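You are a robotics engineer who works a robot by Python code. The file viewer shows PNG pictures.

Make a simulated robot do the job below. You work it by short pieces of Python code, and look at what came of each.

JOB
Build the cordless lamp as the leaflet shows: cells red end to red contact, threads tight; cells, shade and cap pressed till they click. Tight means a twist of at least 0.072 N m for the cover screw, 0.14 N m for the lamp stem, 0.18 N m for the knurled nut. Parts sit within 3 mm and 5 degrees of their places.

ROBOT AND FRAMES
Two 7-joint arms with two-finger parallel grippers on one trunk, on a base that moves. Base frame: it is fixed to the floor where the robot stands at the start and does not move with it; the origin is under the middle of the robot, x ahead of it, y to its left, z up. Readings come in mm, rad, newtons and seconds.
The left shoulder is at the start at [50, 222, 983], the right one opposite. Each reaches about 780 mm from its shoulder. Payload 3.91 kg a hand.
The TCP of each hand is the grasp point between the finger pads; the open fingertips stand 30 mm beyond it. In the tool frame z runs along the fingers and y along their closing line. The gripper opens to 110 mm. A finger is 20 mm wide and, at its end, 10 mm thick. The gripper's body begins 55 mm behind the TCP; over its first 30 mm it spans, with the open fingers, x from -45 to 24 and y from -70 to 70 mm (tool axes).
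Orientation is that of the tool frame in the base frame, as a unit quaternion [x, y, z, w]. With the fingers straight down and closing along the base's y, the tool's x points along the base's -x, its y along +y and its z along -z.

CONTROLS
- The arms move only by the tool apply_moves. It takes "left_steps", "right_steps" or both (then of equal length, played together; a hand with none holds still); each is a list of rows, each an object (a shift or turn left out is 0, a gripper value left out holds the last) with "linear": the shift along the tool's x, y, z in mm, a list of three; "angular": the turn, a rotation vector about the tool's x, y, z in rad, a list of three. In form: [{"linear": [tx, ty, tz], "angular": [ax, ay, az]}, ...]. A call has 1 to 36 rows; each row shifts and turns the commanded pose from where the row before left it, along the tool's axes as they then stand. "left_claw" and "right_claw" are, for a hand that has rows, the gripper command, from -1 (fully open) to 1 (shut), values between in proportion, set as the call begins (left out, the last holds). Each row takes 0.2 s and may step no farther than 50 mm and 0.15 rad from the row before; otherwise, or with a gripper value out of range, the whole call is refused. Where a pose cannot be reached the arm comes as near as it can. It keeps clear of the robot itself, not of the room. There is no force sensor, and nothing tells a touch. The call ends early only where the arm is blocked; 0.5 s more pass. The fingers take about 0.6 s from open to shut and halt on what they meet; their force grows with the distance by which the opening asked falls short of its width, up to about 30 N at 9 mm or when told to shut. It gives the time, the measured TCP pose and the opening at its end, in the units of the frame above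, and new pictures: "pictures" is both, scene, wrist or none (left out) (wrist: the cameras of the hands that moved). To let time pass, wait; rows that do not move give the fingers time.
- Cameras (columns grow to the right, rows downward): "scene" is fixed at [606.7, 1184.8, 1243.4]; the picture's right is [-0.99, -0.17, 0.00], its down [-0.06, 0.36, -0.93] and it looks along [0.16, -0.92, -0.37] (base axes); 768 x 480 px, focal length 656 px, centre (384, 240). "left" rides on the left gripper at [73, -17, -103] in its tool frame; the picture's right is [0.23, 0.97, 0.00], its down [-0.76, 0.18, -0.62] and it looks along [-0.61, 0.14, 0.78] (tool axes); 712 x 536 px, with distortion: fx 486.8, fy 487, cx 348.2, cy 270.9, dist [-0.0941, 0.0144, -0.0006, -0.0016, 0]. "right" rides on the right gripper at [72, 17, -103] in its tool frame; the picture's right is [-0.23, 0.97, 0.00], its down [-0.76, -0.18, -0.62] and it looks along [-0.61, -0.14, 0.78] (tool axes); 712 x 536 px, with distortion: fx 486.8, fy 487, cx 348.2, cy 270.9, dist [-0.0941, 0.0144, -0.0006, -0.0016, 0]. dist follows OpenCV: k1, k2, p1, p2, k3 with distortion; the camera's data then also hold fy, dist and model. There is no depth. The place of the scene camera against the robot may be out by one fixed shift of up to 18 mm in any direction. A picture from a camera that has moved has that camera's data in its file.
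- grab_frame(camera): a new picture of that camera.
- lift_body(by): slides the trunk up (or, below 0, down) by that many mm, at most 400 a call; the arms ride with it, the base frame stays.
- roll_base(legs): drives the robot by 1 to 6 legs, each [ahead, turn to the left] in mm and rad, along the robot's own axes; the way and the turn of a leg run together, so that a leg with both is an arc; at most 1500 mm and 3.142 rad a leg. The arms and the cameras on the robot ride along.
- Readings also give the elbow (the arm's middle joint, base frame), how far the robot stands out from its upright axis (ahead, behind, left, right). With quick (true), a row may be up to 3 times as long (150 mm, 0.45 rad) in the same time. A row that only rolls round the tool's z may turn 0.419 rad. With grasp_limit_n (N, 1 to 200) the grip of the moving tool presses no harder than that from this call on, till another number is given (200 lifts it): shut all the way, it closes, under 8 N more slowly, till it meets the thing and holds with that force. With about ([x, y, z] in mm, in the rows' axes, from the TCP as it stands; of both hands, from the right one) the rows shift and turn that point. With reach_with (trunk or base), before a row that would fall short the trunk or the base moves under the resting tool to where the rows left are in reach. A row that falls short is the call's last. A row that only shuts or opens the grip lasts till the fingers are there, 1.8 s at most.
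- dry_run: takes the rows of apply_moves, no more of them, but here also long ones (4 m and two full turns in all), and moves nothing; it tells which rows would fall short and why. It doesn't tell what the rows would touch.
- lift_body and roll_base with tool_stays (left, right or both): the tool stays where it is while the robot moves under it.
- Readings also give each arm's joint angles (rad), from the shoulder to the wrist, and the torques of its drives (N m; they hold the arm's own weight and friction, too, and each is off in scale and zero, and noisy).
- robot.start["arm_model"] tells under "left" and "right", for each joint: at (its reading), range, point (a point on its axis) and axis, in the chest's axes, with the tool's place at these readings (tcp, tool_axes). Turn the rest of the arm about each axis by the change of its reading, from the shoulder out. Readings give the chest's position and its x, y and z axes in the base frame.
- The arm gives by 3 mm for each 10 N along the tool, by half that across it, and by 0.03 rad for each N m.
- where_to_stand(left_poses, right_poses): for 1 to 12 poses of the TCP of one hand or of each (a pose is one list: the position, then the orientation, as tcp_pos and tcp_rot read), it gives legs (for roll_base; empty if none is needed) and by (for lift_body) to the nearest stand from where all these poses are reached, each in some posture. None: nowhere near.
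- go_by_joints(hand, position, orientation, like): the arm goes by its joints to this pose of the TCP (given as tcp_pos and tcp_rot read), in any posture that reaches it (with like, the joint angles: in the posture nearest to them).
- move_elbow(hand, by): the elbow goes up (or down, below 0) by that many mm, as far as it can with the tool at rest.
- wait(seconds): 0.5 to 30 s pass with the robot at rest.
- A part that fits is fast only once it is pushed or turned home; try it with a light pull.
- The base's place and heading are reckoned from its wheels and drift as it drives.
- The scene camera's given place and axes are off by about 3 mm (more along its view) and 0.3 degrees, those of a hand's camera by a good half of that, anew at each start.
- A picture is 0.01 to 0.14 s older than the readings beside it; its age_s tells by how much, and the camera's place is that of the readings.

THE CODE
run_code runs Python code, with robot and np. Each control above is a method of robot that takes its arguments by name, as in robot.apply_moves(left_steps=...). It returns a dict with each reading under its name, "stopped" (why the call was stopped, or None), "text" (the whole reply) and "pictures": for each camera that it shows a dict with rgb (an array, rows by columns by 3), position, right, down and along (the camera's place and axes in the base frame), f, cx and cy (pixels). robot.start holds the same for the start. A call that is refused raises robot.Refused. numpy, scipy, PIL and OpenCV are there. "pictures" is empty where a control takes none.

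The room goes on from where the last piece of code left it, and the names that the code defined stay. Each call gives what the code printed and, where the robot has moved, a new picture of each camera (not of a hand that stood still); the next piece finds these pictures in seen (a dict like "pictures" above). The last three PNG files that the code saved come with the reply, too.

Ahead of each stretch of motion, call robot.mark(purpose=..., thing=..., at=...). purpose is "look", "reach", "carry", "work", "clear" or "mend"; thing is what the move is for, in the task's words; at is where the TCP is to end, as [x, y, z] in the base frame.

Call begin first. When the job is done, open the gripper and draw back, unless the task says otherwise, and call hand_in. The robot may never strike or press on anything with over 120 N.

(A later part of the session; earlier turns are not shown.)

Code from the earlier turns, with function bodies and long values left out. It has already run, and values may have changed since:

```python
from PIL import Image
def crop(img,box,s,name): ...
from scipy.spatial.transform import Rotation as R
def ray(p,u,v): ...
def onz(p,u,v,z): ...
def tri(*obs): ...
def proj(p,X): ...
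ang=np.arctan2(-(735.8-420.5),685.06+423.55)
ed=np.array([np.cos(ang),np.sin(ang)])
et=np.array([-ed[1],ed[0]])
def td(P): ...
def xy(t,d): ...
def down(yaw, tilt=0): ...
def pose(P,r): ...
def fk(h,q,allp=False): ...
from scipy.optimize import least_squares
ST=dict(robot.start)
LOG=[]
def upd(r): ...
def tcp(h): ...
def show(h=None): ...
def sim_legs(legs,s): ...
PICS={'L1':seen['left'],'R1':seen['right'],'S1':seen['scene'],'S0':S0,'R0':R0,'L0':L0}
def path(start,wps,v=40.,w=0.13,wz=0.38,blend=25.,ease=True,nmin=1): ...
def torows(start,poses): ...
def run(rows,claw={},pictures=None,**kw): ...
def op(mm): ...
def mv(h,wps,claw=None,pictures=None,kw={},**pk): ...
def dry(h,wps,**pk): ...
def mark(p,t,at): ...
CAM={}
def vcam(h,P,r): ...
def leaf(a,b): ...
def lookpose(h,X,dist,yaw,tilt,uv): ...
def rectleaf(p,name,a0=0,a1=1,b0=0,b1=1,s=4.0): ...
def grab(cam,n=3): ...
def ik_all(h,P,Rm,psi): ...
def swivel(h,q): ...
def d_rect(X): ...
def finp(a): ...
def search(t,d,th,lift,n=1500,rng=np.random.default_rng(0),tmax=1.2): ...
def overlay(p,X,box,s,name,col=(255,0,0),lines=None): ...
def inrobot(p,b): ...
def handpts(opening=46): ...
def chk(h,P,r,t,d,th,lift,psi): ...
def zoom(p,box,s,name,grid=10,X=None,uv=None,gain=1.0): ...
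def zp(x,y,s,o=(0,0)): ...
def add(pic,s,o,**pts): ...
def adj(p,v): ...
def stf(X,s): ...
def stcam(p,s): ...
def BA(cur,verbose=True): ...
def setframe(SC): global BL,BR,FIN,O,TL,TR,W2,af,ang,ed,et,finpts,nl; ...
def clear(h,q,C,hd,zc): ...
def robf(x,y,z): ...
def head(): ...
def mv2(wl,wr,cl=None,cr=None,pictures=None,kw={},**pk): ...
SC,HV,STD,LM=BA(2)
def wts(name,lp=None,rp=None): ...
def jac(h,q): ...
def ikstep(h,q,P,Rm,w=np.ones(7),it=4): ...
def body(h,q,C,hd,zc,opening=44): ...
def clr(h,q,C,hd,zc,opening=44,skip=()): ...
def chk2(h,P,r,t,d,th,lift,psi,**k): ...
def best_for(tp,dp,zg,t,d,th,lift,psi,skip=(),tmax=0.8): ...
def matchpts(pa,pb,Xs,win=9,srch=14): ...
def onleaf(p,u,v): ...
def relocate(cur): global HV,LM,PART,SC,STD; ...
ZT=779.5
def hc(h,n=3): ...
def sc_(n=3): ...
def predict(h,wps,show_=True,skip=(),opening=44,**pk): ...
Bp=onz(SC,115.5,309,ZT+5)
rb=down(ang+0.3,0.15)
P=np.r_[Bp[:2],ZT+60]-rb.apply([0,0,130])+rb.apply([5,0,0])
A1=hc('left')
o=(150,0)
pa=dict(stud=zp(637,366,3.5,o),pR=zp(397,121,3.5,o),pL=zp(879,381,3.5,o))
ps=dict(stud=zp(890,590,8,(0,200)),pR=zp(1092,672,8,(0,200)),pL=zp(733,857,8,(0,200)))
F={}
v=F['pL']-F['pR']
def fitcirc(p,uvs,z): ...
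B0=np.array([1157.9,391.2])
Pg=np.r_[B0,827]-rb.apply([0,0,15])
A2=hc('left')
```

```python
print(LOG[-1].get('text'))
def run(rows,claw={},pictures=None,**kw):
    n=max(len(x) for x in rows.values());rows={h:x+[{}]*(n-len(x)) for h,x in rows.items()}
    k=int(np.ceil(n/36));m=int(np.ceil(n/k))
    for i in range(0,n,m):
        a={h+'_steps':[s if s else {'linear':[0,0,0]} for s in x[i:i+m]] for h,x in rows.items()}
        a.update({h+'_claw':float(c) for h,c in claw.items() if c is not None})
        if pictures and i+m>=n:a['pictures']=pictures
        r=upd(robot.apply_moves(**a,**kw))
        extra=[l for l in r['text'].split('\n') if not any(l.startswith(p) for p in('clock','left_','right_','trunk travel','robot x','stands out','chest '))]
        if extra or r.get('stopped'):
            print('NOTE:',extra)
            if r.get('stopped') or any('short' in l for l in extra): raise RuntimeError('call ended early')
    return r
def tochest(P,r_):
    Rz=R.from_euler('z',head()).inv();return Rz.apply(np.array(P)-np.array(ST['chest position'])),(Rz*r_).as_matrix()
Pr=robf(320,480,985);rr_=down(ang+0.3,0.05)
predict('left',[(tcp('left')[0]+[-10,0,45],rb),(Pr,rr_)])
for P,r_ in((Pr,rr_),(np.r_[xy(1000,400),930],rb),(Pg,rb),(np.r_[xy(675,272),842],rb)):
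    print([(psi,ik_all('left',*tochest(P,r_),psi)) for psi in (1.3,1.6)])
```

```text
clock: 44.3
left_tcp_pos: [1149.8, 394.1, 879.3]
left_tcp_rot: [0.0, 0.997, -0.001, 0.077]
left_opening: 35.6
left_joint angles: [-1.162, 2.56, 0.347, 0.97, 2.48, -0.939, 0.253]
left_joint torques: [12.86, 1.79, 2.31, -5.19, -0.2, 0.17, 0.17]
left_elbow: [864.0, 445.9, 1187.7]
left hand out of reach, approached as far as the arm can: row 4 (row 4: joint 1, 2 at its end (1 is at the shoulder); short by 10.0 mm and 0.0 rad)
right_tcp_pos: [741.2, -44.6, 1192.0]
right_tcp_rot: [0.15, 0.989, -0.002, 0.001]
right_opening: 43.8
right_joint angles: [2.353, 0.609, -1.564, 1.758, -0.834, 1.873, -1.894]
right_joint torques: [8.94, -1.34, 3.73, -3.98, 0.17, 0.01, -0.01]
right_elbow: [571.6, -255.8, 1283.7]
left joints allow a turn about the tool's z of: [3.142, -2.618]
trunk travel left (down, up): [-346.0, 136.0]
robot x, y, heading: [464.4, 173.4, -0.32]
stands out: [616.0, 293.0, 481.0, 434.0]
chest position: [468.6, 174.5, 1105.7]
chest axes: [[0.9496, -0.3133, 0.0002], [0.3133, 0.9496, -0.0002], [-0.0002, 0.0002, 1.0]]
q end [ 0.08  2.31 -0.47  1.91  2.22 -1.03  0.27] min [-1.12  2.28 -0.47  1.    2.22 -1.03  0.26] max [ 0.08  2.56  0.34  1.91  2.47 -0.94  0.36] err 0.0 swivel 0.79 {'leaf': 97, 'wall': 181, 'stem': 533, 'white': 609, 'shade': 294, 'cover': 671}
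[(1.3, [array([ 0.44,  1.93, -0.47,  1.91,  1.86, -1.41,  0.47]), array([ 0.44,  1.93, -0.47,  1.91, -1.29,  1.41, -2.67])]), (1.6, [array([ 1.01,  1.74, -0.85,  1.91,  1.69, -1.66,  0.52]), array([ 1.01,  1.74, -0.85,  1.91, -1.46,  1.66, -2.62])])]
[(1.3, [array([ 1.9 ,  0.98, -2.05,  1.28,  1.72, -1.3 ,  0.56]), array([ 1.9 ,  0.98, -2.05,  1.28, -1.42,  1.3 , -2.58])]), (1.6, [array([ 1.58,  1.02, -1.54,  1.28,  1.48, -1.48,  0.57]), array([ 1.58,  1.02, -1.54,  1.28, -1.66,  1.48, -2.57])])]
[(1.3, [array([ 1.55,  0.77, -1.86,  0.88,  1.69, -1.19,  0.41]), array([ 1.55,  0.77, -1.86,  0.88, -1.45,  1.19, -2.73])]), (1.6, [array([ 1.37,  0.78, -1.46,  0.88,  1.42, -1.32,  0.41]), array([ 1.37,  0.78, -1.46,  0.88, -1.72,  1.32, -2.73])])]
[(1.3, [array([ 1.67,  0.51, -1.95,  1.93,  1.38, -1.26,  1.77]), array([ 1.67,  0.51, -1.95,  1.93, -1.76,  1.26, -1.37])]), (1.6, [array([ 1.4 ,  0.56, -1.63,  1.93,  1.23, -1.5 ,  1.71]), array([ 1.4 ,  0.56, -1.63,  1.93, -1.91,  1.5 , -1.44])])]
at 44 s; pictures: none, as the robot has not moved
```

```python
def jpath(h,qa,qb,skip=()):
    C=np.array(ST['chest position']);hd=head();Rz=R.from_euler('z',hd);Ts=[];worst={}
    for s in np.linspace(0,1,21):
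        q=np.array(qa)+s*(np.array(qb)-np.array(qa));Ts.append(Rz.apply(fk(h,q)[0])+C)
        for k,v in clr(h,q,C[:2],hd,C[2],44,skip).items():worst[k]=min(worst.get(k,999),v)
    Ts=np.array(Ts);u=Ts[-1]-Ts[0];L=np.linalg.norm(u);u=u/max(L,1e-6);Y=Ts-Ts[0]
    dev=np.linalg.norm(Y-np.clip(Y@u,0,L)[:,None]*u,axis=1).max();print('dev',dev.round(),'zmin',Ts[:,2].min().round(),worst);return Ts
Pr=robf(330,470,985);Ph=np.r_[xy(1003,425),935]
wp=[(tcp('left')[0]+[-12,0,50],rb),(Pr,rr_)]
qa=predict('left',wp);qb=ik_all('left',*tochest(Ph,rb),1.5)[0];print(qb);jpath('left',qa,qb)
mark('mend','left arm posture',Pr)
mv('left',wp,v=45);show('left')
jpath('left',ST['left_joint angles'],qb)
mark('reach','lamp base',Ph)
r=upd(robot.go_by_joints(hand='left',position=Ph.tolist(),orientation=rb.as_quat().tolist(),like=qb.tolist()));show('left')
```

```text
q end [ 0.03  2.31 -0.41  1.91  2.22 -1.03  0.31] min [-1.12  2.29 -0.41  1.    2.22 -1.03  0.26] max [ 0.03  2.56  0.33  1.91  2.47 -0.95  0.37] err 0.0 swivel 0.78 {'leaf': 97, 'wall': 182, 'stem': 533, 'white': 609, 'shade': 294, 'cover': 671}
[ 1.68  0.93 -1.7   1.11  1.58 -1.43  0.5 ]
dev 120.0 zmin 855.0 {'leaf': 116, 'wall': 199, 'stem': 533, 'white': 609, 'shade': 294, 'cover': 686}
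NOTE: ["left joints allow a turn about the tool's z of: [3.491, -2.967]"]
left [928.3 518.9 986.2] td [1051.89  196.87] z-axis [0.052, -0.002, -0.999] open 35.6 q [0.236, 2.049, -0.37, 1.906, 1.962, -1.285, 0.449] elbow [654.8, 626.5, 1235.8]
base [464.4, 173.4, -0.32] chest [468.6, 174.4, 1105.5] t 46.4
dev 93.0 zmin 872.0 {'leaf': 116, 'wall': 199, 'stem': 533, 'white': 609, 'shade': 294, 'cover': 686}
left [1131.3  402.6  935. ] td [1002.4   425.53] z-axis [0.148, -0.0, -0.989] open 35.6 q [1.641, 0.93, -1.621, 1.112, 1.532, -1.464, 0.501] elbow [838.9, 525.8, 1115.5]
base [464.4, 173.4, -0.32] chest [469.2, 173.7, 1103.0] t 49.7
at 50 s; pictures: scene, left
```

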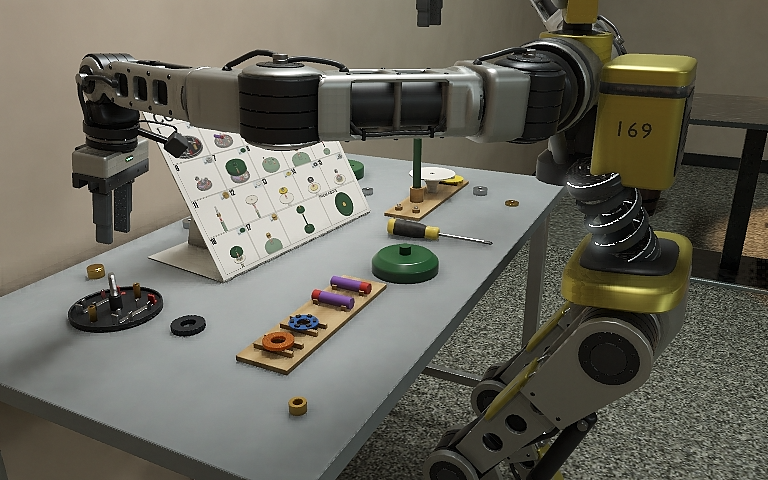

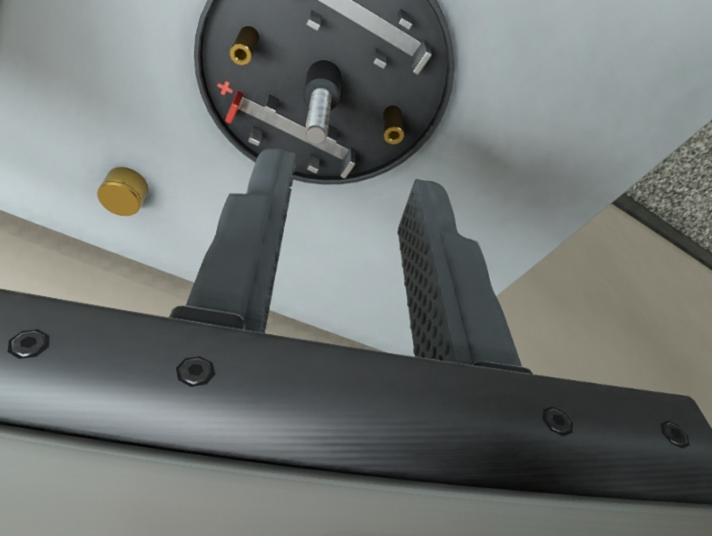

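```python
def run(rows,claw={},pictures=None,**kw):
    n=max(len(x) for x in rows.values());rows={h:x+[{}]*(n-len(x)) for h,x in rows.items()}
    k=int(np.ceil(n/36));m=int(np.ceil(n/k))
    for i in range(0,n,m):
        a={h+'_steps':[s if s else {'linear':[0,0,0]} for s in x[i:i+m]] for h,x in rows.items()}
        a.update({h+'_claw':float(c) for h,c in claw.items() if c is not None})
        if pictures and i+m>=n:a['pictures']=pictures
        r=upd(robot.apply_moves(**a,**kw))
        extra=[l for l in r['text'].split('\n') if not any(l.startswith(p) for p in('clock','left_','right_','trunk travel','robot x','stands out','chest ','left joints allow','right joints allow'))]
        if extra or r.get('stopped'):
            print('NOTE:',extra)
            if r.get('stopped') or any('short' in l for l in extra): raise RuntimeError('call ended early')
    return r
def grip(h,c,**kw):
    r=run({h:[{}]},{h:c},**kw);print('opening',ST[h+'_opening']);return r
A3=hc('left')
wp=[(Pg-rb.apply([0,0,45]),rb),(Pg,rb)];predict('left',wp)
mark('reach','lamp base',Pg)
mv('left',wp,v=35);show('left');print(Pg)
A4=hc('left')
assert np.linalg.norm(tcp('left')[0]-Pg)<3.5
grip('left',1);show('left')
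A5=hc('left');zoom(A5,(150,0,560,340),3.5,'a.png',gain=1.4,X=[F['stud'],F['pR'],F['pL']])
```

```text
q end [ 1.46  0.79 -1.64  0.89  1.54 -1.27  0.42] min [ 1.46  0.79 -1.64  0.89  1.53 -1.44  0.42] max [ 1.61  0.91 -1.62  1.08  1.54 -1.27  0.49] err 0.0 swivel 1.47 {'leaf': 88, 'wall': 172, 'stem': 532, 'white': 607, 'shade': 279, 'cover': 663}
left [1156.6  391.1  841.9] td [999.08 453.12] z-axis [0.148, 0.001, -0.989] open 35.6 q [1.44, 0.785, -1.602, 0.871, 1.518, -1.281, 0.407] elbow [858.1, 486.5, 1072.7]
base [464.4, 173.4, -0.32] chest [469.3, 173.6, 1103.0] t 51.1
[1155.66  391.22  841.83]
opening 8.8
left [1156.6  390.9  842. ] td [998.89 453.18] z-axis [0.148, 0.001, -0.989] open 8.8 q [1.44, 0.785, -1.602, 0.871, 1.518, -1.281, 0.407] elbow [859.7, 484.5, 1074.8]
base [464.5, 173.4, -0.32] chest [469.2, 173.6, 1103.0] t 51.6
at 52 s; pictures: scene, left, a.png
```

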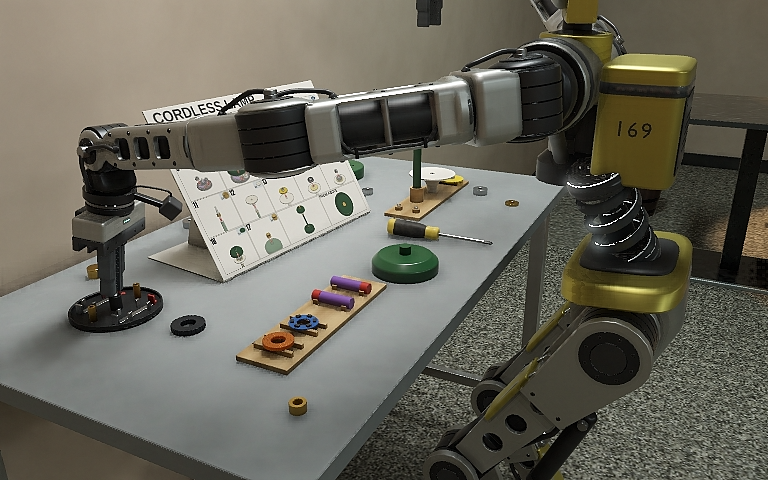

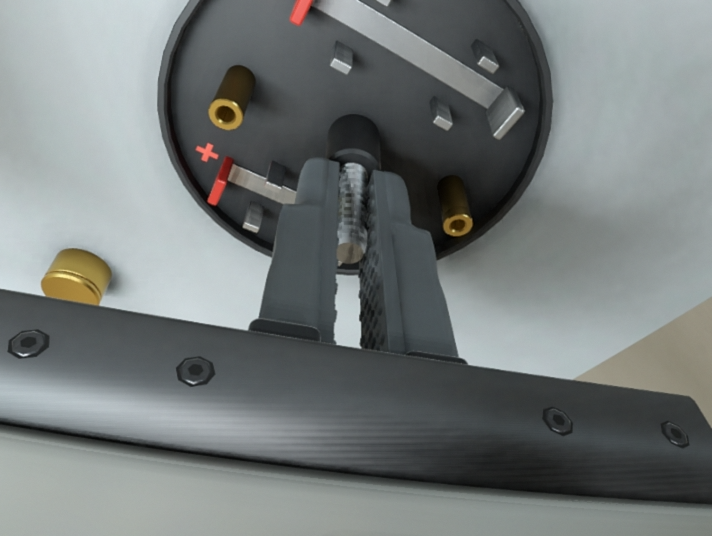

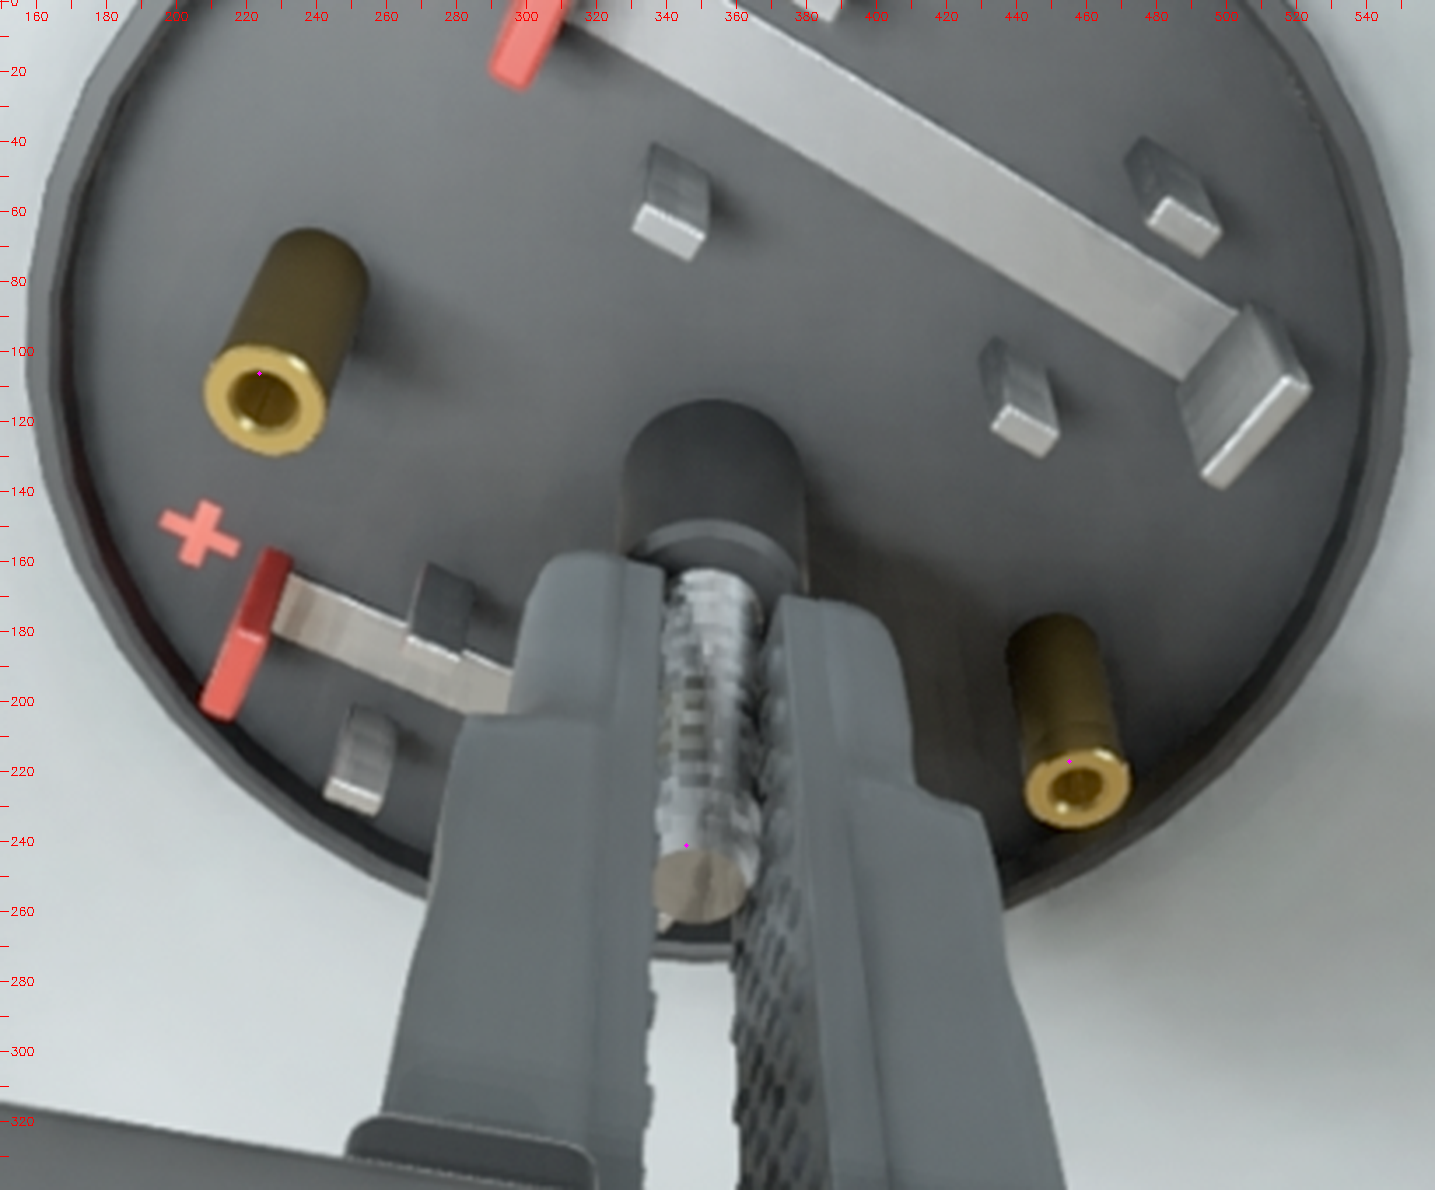

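```python
P0,r0=tcp('left');off=P0[:2]-B0
def at(t,d,z): return np.r_[xy(t,d)+off,z]
z0=P0[2]
wp=[(P0+[0,0,50],rb),(at(945,300,z0+55),rb),(at(800,278,z0+55),rb),(at(675,272,z0+50),rb),(at(675,272,z0+22),rb)]
predict('left',wp,opening=10)
mark('carry','lamp base',at(675,272,z0))
mv('left',wp,v=40,blend=22);show('left')
A6=hc('left');Sx=sc_();zoom(Sx,(220,160,480,320),5,'a.png')
```

```text
q end [ 1.49  0.57 -1.66  1.96  1.31 -1.5   1.72] min [ 1.47  0.57 -1.66  0.89  1.31 -1.54  0.42] max [ 1.56  1.26 -1.6   2.07  1.52 -1.31  1.72] err 0.0 swivel 1.55 {'leaf': 79, 'wall': 171, 'stem': 263, 'white': 316, 'shade': 69, 'cover': 413}
left [883.1 136.6 865.4] td [673.81 269.35] z-axis [0.15, -0.008, -0.989] open 8.6 q [1.504, 0.571, -1.674, 1.965, 1.316, -1.484, 1.735] elbow [879.4, 421.1, 1083.5]
base [464.5, 173.4, -0.32] chest [468.5, 174.2, 1103.9] t 54.8
at 55 s; pictures: scene, left, a.png
```

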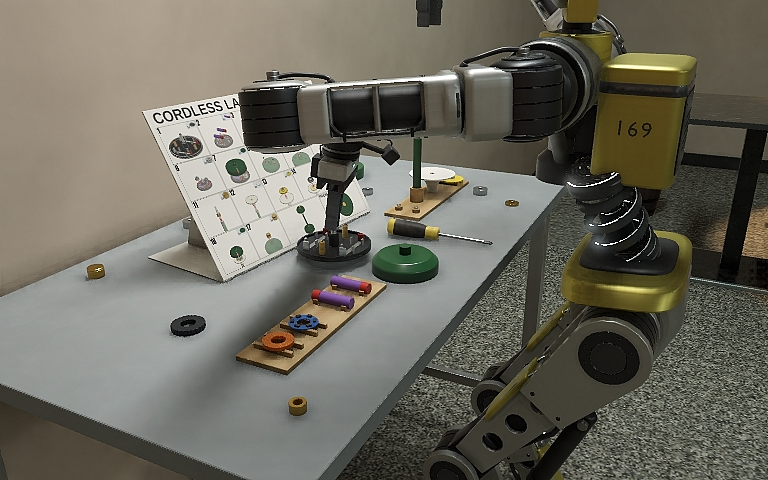

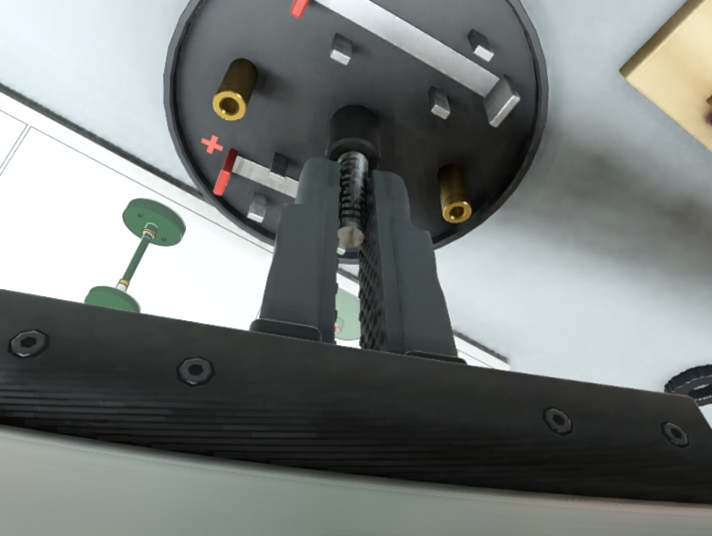

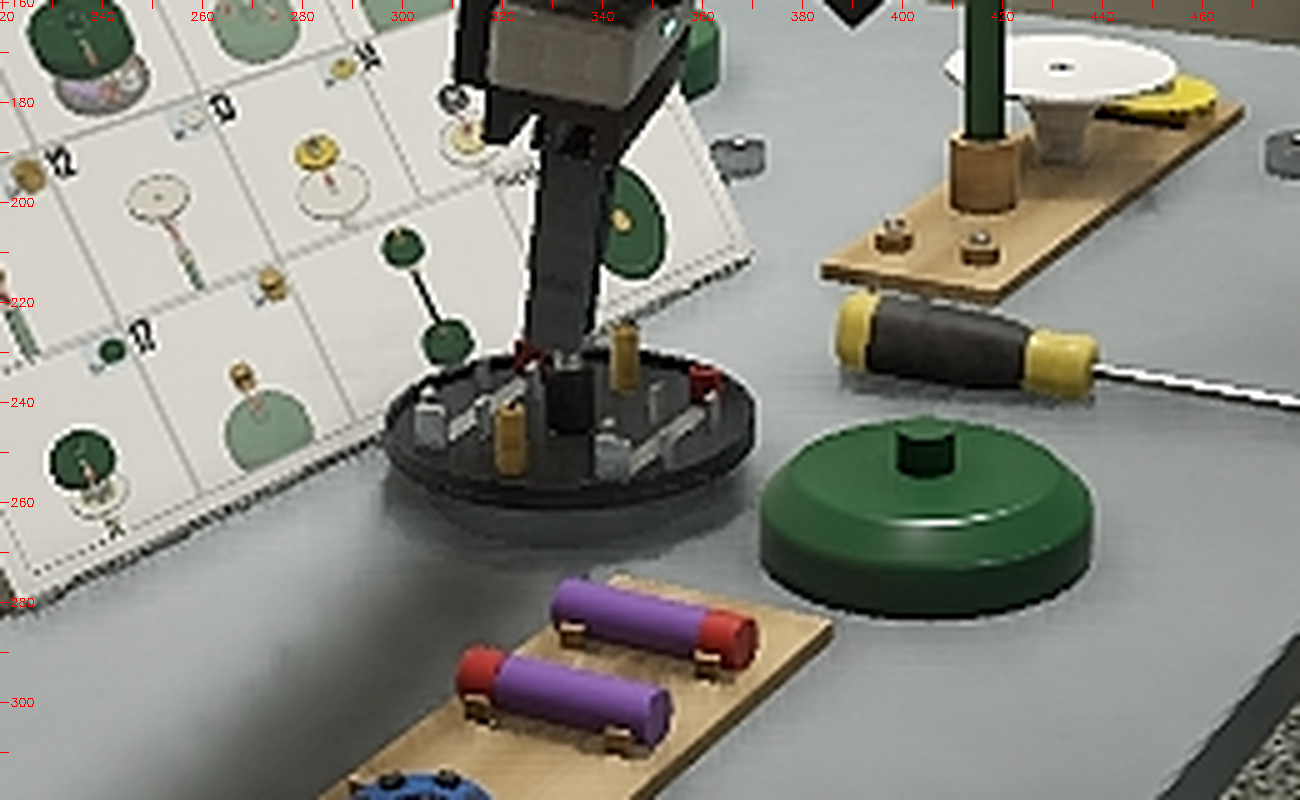

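```python
def toolcam(p):
    """the picture's camera expressed in the tool frame"""
    P,r_=p['tcp'];q=dict(p);q['position']=r_.inv().apply(p['position']-P)
    for k in('right','down','along'):q[k]=r_.inv().apply(p[k])
    return q
A7=hc('left');print(np.abs(A7['rgb'].astype(int)-A6['rgb']).mean(),np.abs(seen['left']['rgb'].astype(int)-A6['rgb']).mean())
Image.fromarray(np.hstack([zoom(p,(190,0,530,300),2.6,None,gain=1.4) for p in(A5,A7)])).save('a.png')
Image.fromarray(np.hstack([zoom(p,(190,40,500,300),2.8,None,gain=1.4) for p in(A3,A4)])).save('b.png')
for p in (A1,A2,A3,A4,A5,A7): t_=toolcam({**p['raw'],'tcp':p['tcp']});print(t_['position'],t_['along']*1000,t_['right']*1000)
```

```text
4.76936944491028 1.7462538082061603
[  72.53  -16.8  -102.42] [-604.23  142.72  783.92] [228.29 973.57  -1.34]
[  73.02  -16.7  -103.81] [-606.6   139.67  782.65] [225.26 974.34   0.88]
[  72.78  -17.36 -102.87] [-609.07  141.23  780.49] [225.69 974.25  -0.18]
[  71.7   -15.96 -102.96] [-606.96  141.5   782.07] [228.04 973.71   0.75]
[  71.72  -15.96 -102.86] [-607.53  141.41  781.65] [227.17 973.92   0.38]
[  71.08  -17.12 -101.45] [-607.31  144.6   781.14] [227.96 973.59  -2.86]
at 55 s; pictures: a.png, b.png
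```

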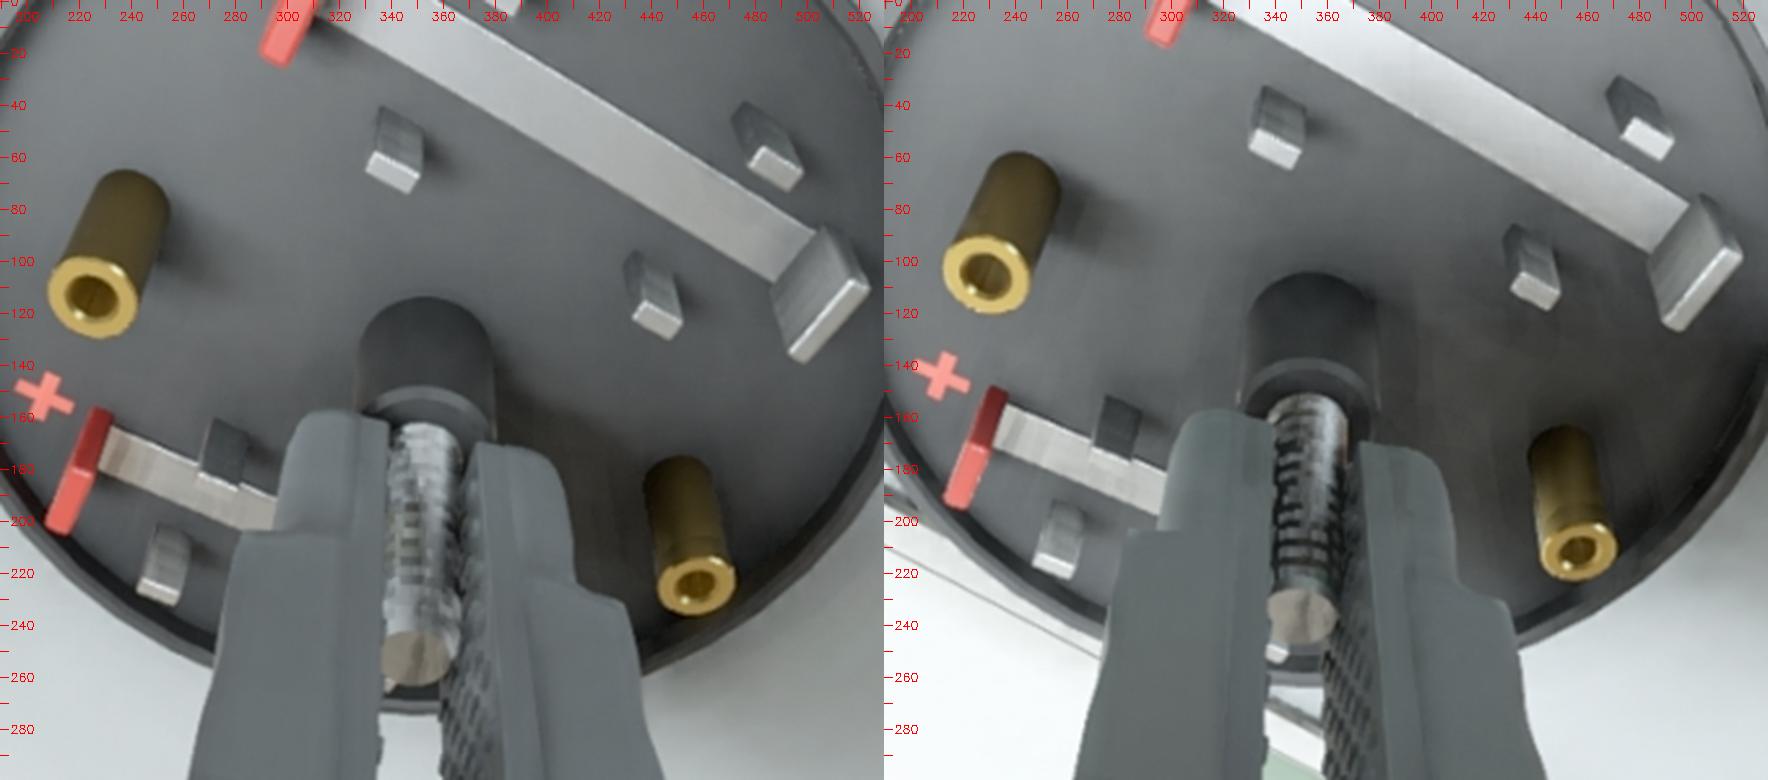

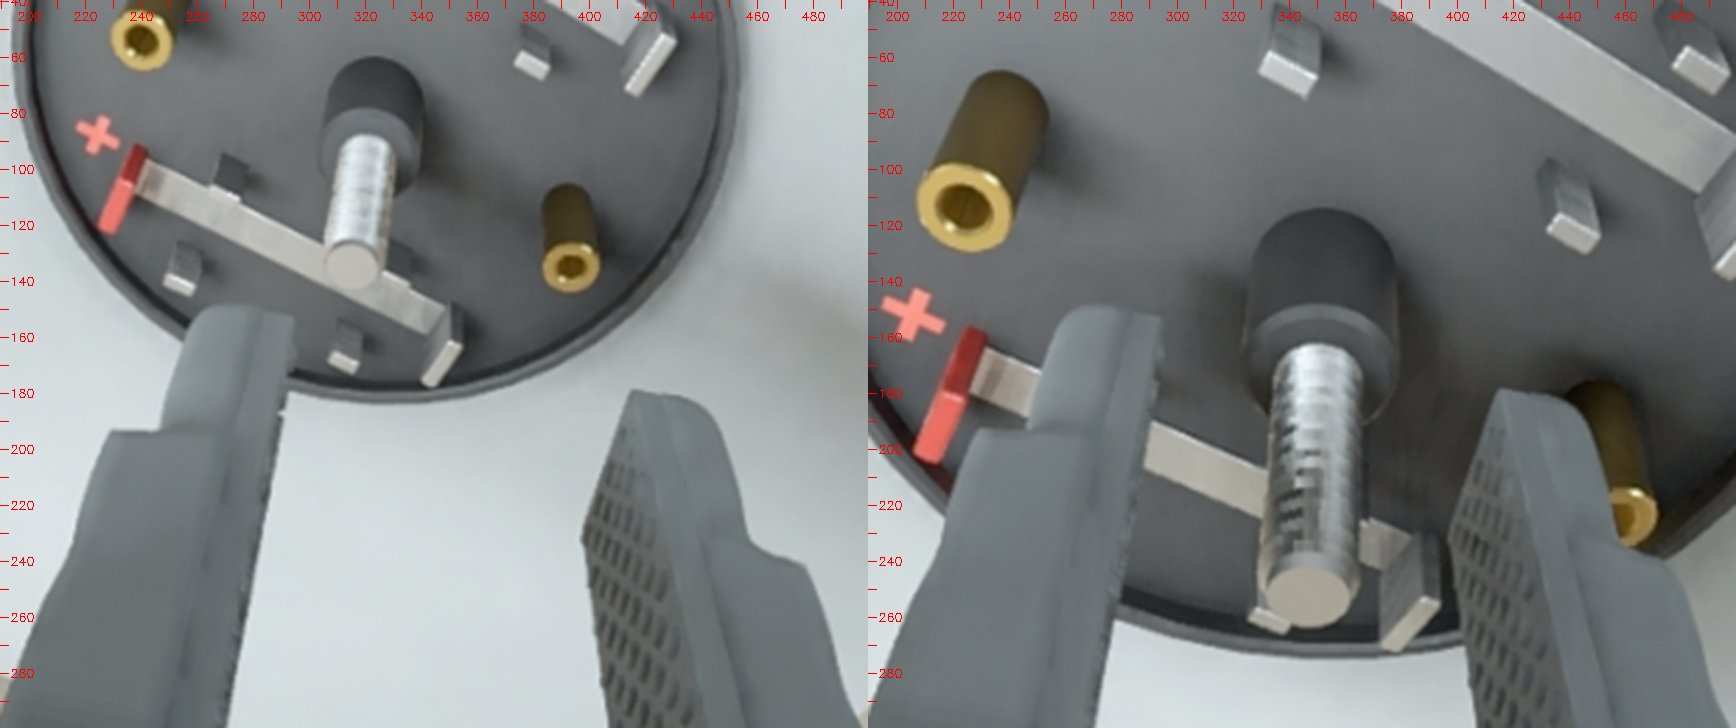

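```python
P,_=tcp('left');Pd=at(675,270,846.6)
mark('carry','lamp base',Pd)
mv('left',[(Pd,rb)],v=12);show('left')
A8=hc('left')
mark('clear','lamp base',Pd+[0,0,60])
grip('left',op(40))
A9=hc('left')
Image.fromarray(np.hstack([zoom(p,(190,0,530,300),2.6,None,gain=1.4) for p in(A8,A9)])).save('a.png')
```

```text
left [883.8 137.2 848.1] td [674.6  269.83] z-axis [0.15, -0.001, -0.989] open 8.6 q [1.473, 0.565, -1.695, 1.951, 1.278, -1.461, 1.726] elbow [878.1, 422.7, 1076.0]
base [464.4, 173.5, -0.32] chest [467.4, 174.1, 1104.4] t 55.8
opening 39.7
at 56 s; pictures: scene, left, a.png
```

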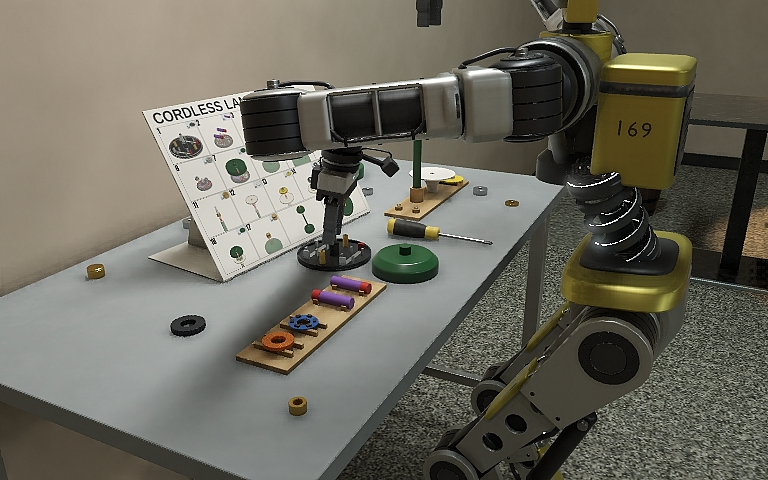

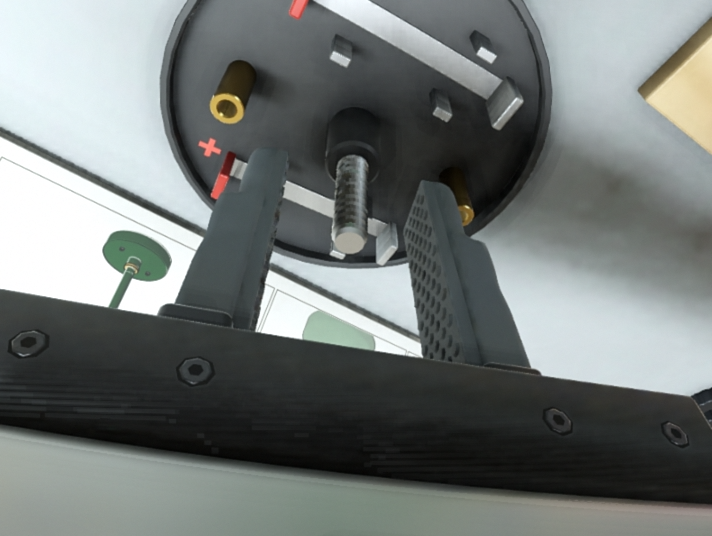

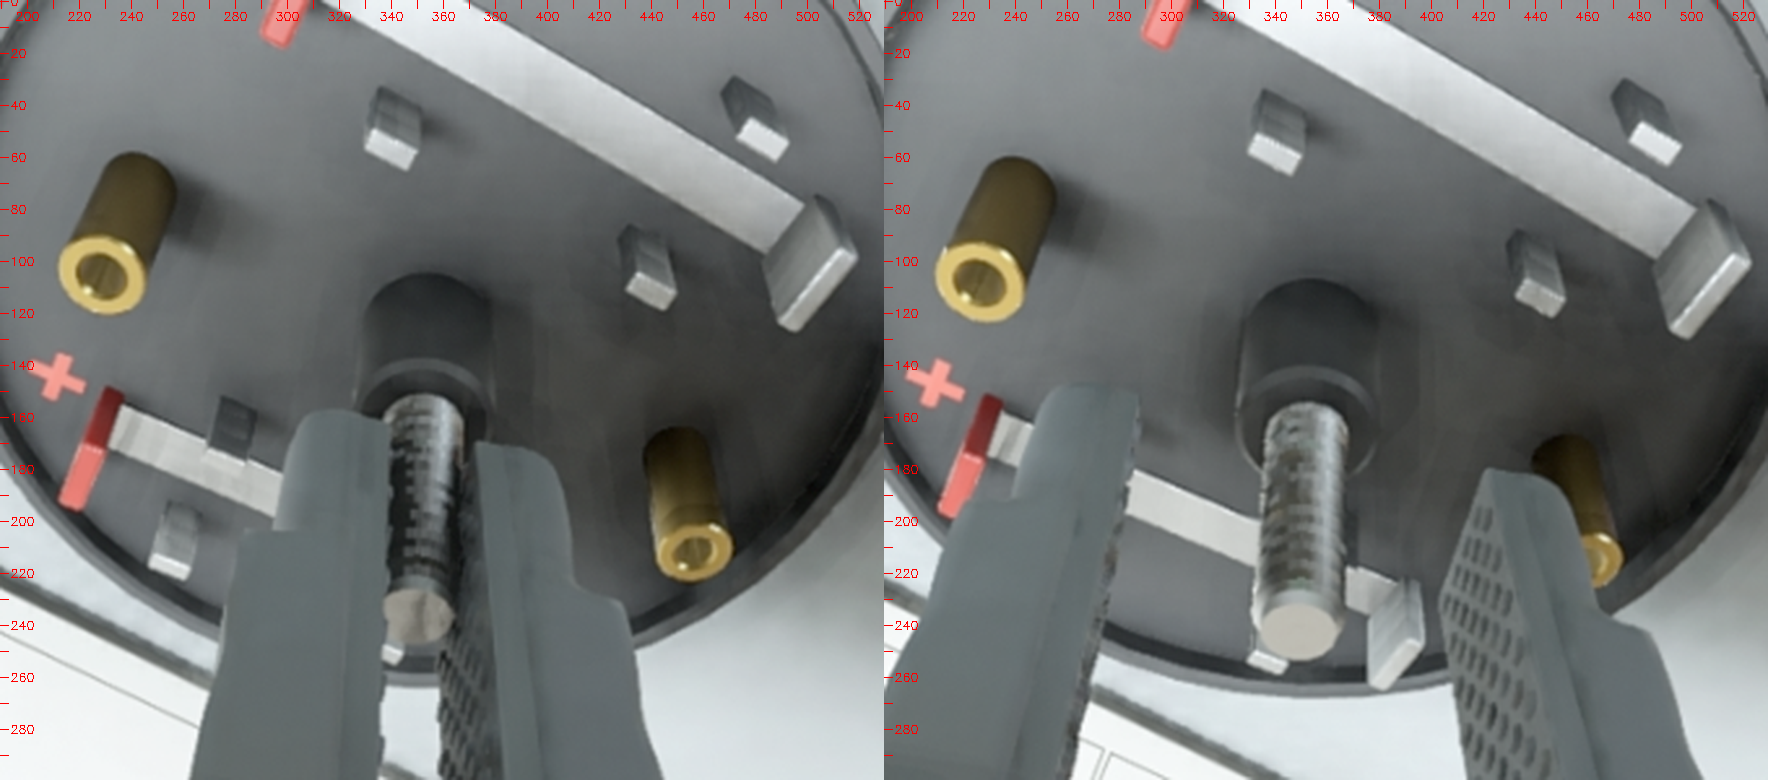

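```python
def nomcam(h,p):
    q={k:v for k,v in p.items()};c,A=CAMN[h];q.update(position=c,right=A[0],down=A[1],along=A[2]);return q
# mean mount over several readings
acc=[toolcam({**p['raw'],'tcp':p['tcp']}) for p in(A1,A2,A3,A4,A7,A9)]
def orth(A):
    U,_,Vt=np.linalg.svd(A);return U@Vt
cl=np.mean([a['position'] for a in acc]+[CAM['left'][0]],0);Al=orth(np.mean([[a['right'],a['down'],a['along']] for a in acc]+[CAM['left'][1]],0))
My=np.diag([1,-1,1.]);Ar=Al@My;Ar[0]*=-1
CAMN={'left':(cl,Al),'right':(cl@My,Ar)};print(CAMN,CAM['right'])
ims=[]
for h,k,w in(('left','L1',110),('left','L6',44.7),('right','R4',43.8),('right','R3',109.8)):
    q=nomcam(h,PICS[k]);row=[]
    for sy in(-1,1):
        X=[[x,sy*w/2,30] for x in(10,-10)];c=proj(q,X).mean(0).round().astype(int);box=(c[0]-40,c[1]-45,c[0]+40,c[1]+45);print(h,k,sy,box)
        row.append(zoom(q,box,7,None,X=X,gain=1.8))
    ims.append(np.hstack(row))
Image.fromarray(np.vstack(ims[:2])).save('a.png');Image.fromarray(np.vstack(ims[2:])).save('b.png')
```

```text
{'left': (array([  72.05,  -17.07, -102.57]), array([[ 0.23,  0.97, -0.  ],
       [-0.76,  0.18, -0.62],
       [-0.61,  0.14,  0.78]])), 'right': (array([  72.05,   17.07, -102.57]), array([[-0.23,  0.97,  0.  ],
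       [-0.76, -0.18, -0.62],
       [-0.61, -0.14,  0.78]]))} (array([  72.3 ,   17.29, -103.43]), array([[-0.23,  0.97, -0.  ],
       [-0.76, -0.18, -0.62],
       [-0.61, -0.14,  0.78]]))
left L1 -1 (np.int64(128), np.int64(108), np.int64(208), np.int64(198))
left L1 1 (np.int64(472), np.int64(179), np.int64(552), np.int64(269))
left L6 -1 (np.int64(237), np.int64(130), np.int64(317), np.int64(220))
left L6 1 (np.int64(378), np.int64(159), np.int64(458), np.int64(249))
right R4 -1 (np.int64(240), np.int64(159), np.int64(320), np.int64(249))
right R4 1 (np.int64(378), np.int64(130), np.int64(458), np.int64(220))
right R3 -1 (np.int64(144), np.int64(179), np.int64(224), np.int64(269))
right R3 1 (np.int64(487), np.int64(109), np.int64(567), np.int64(199))
at 56 s; pictures: a.png, b.png
```

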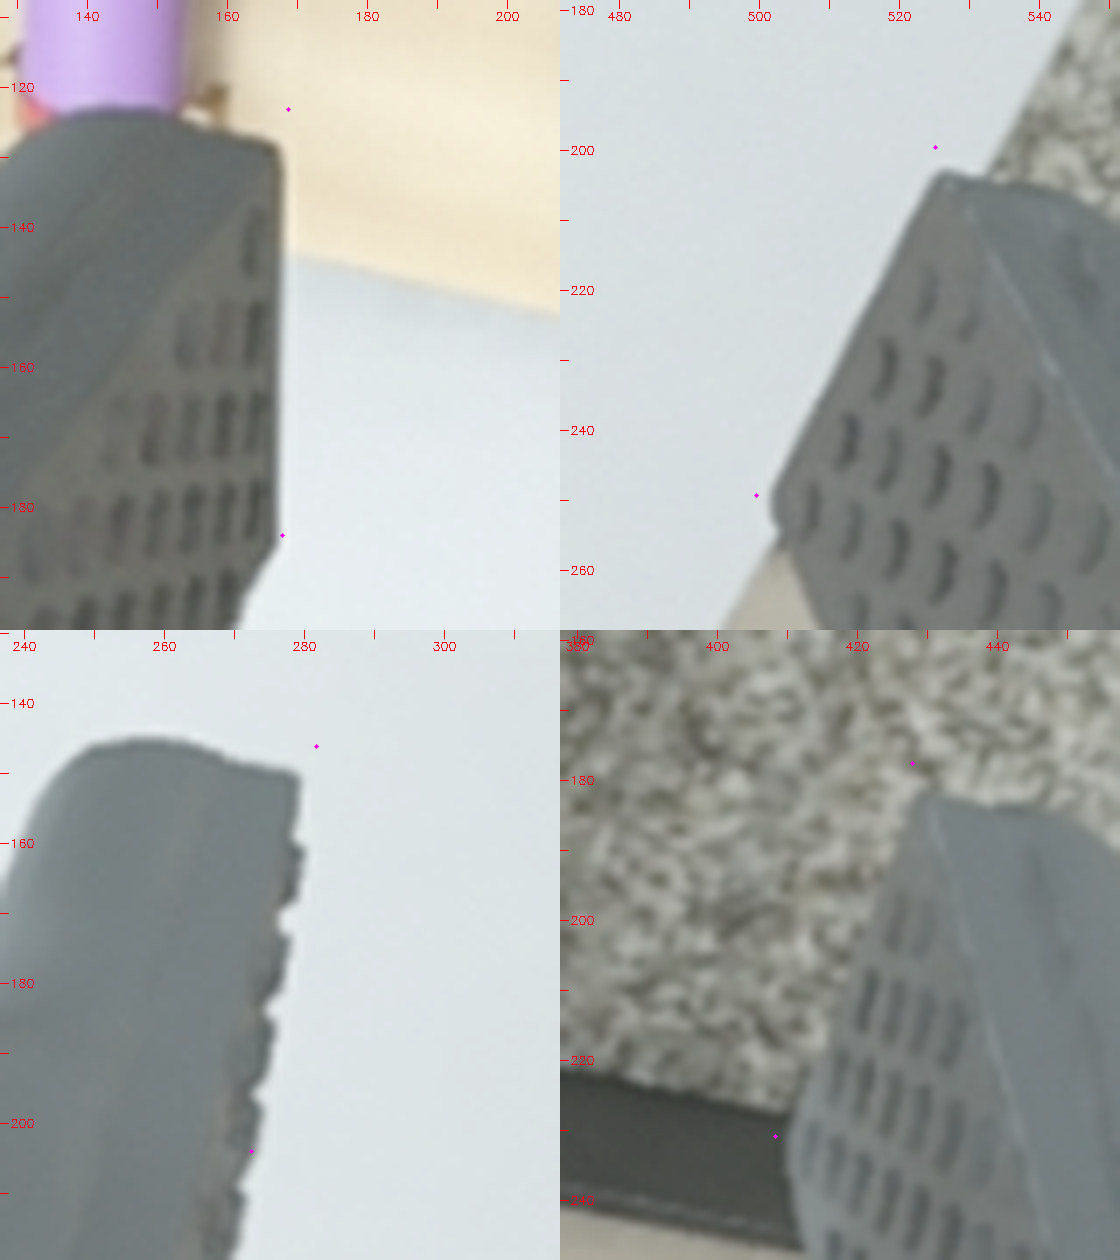

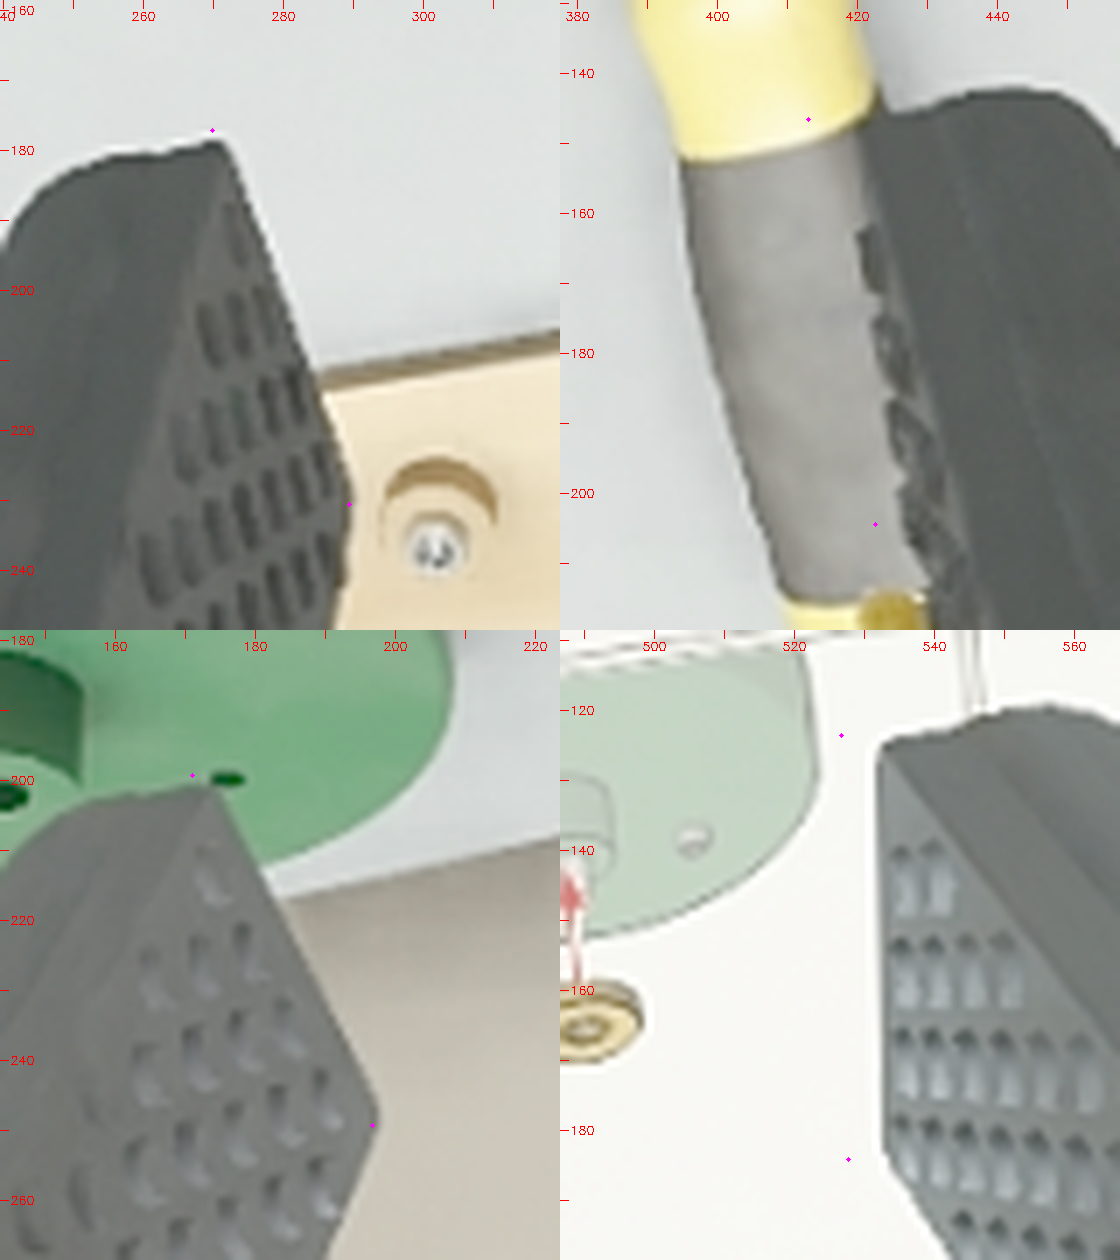

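```python
BOLT={'left':[(28,343),(195,371),(557,421),(674,434)],'right':[(24,430),(144,415),(510,364),(677,336)]}
rows=[]
for h,p in(('left',A2),('right',PICS['R5'])):
    rows.append(np.hstack([zoom(p,(u-24,v-20,u+24,v+20),8,None,gain=2.2,uv=[(u,v)]) for u,v in BOLT[h]]))
Image.fromarray(np.vstack(rows)).save('a.png')
```

```text
at 56 s; pictures: a.png
```

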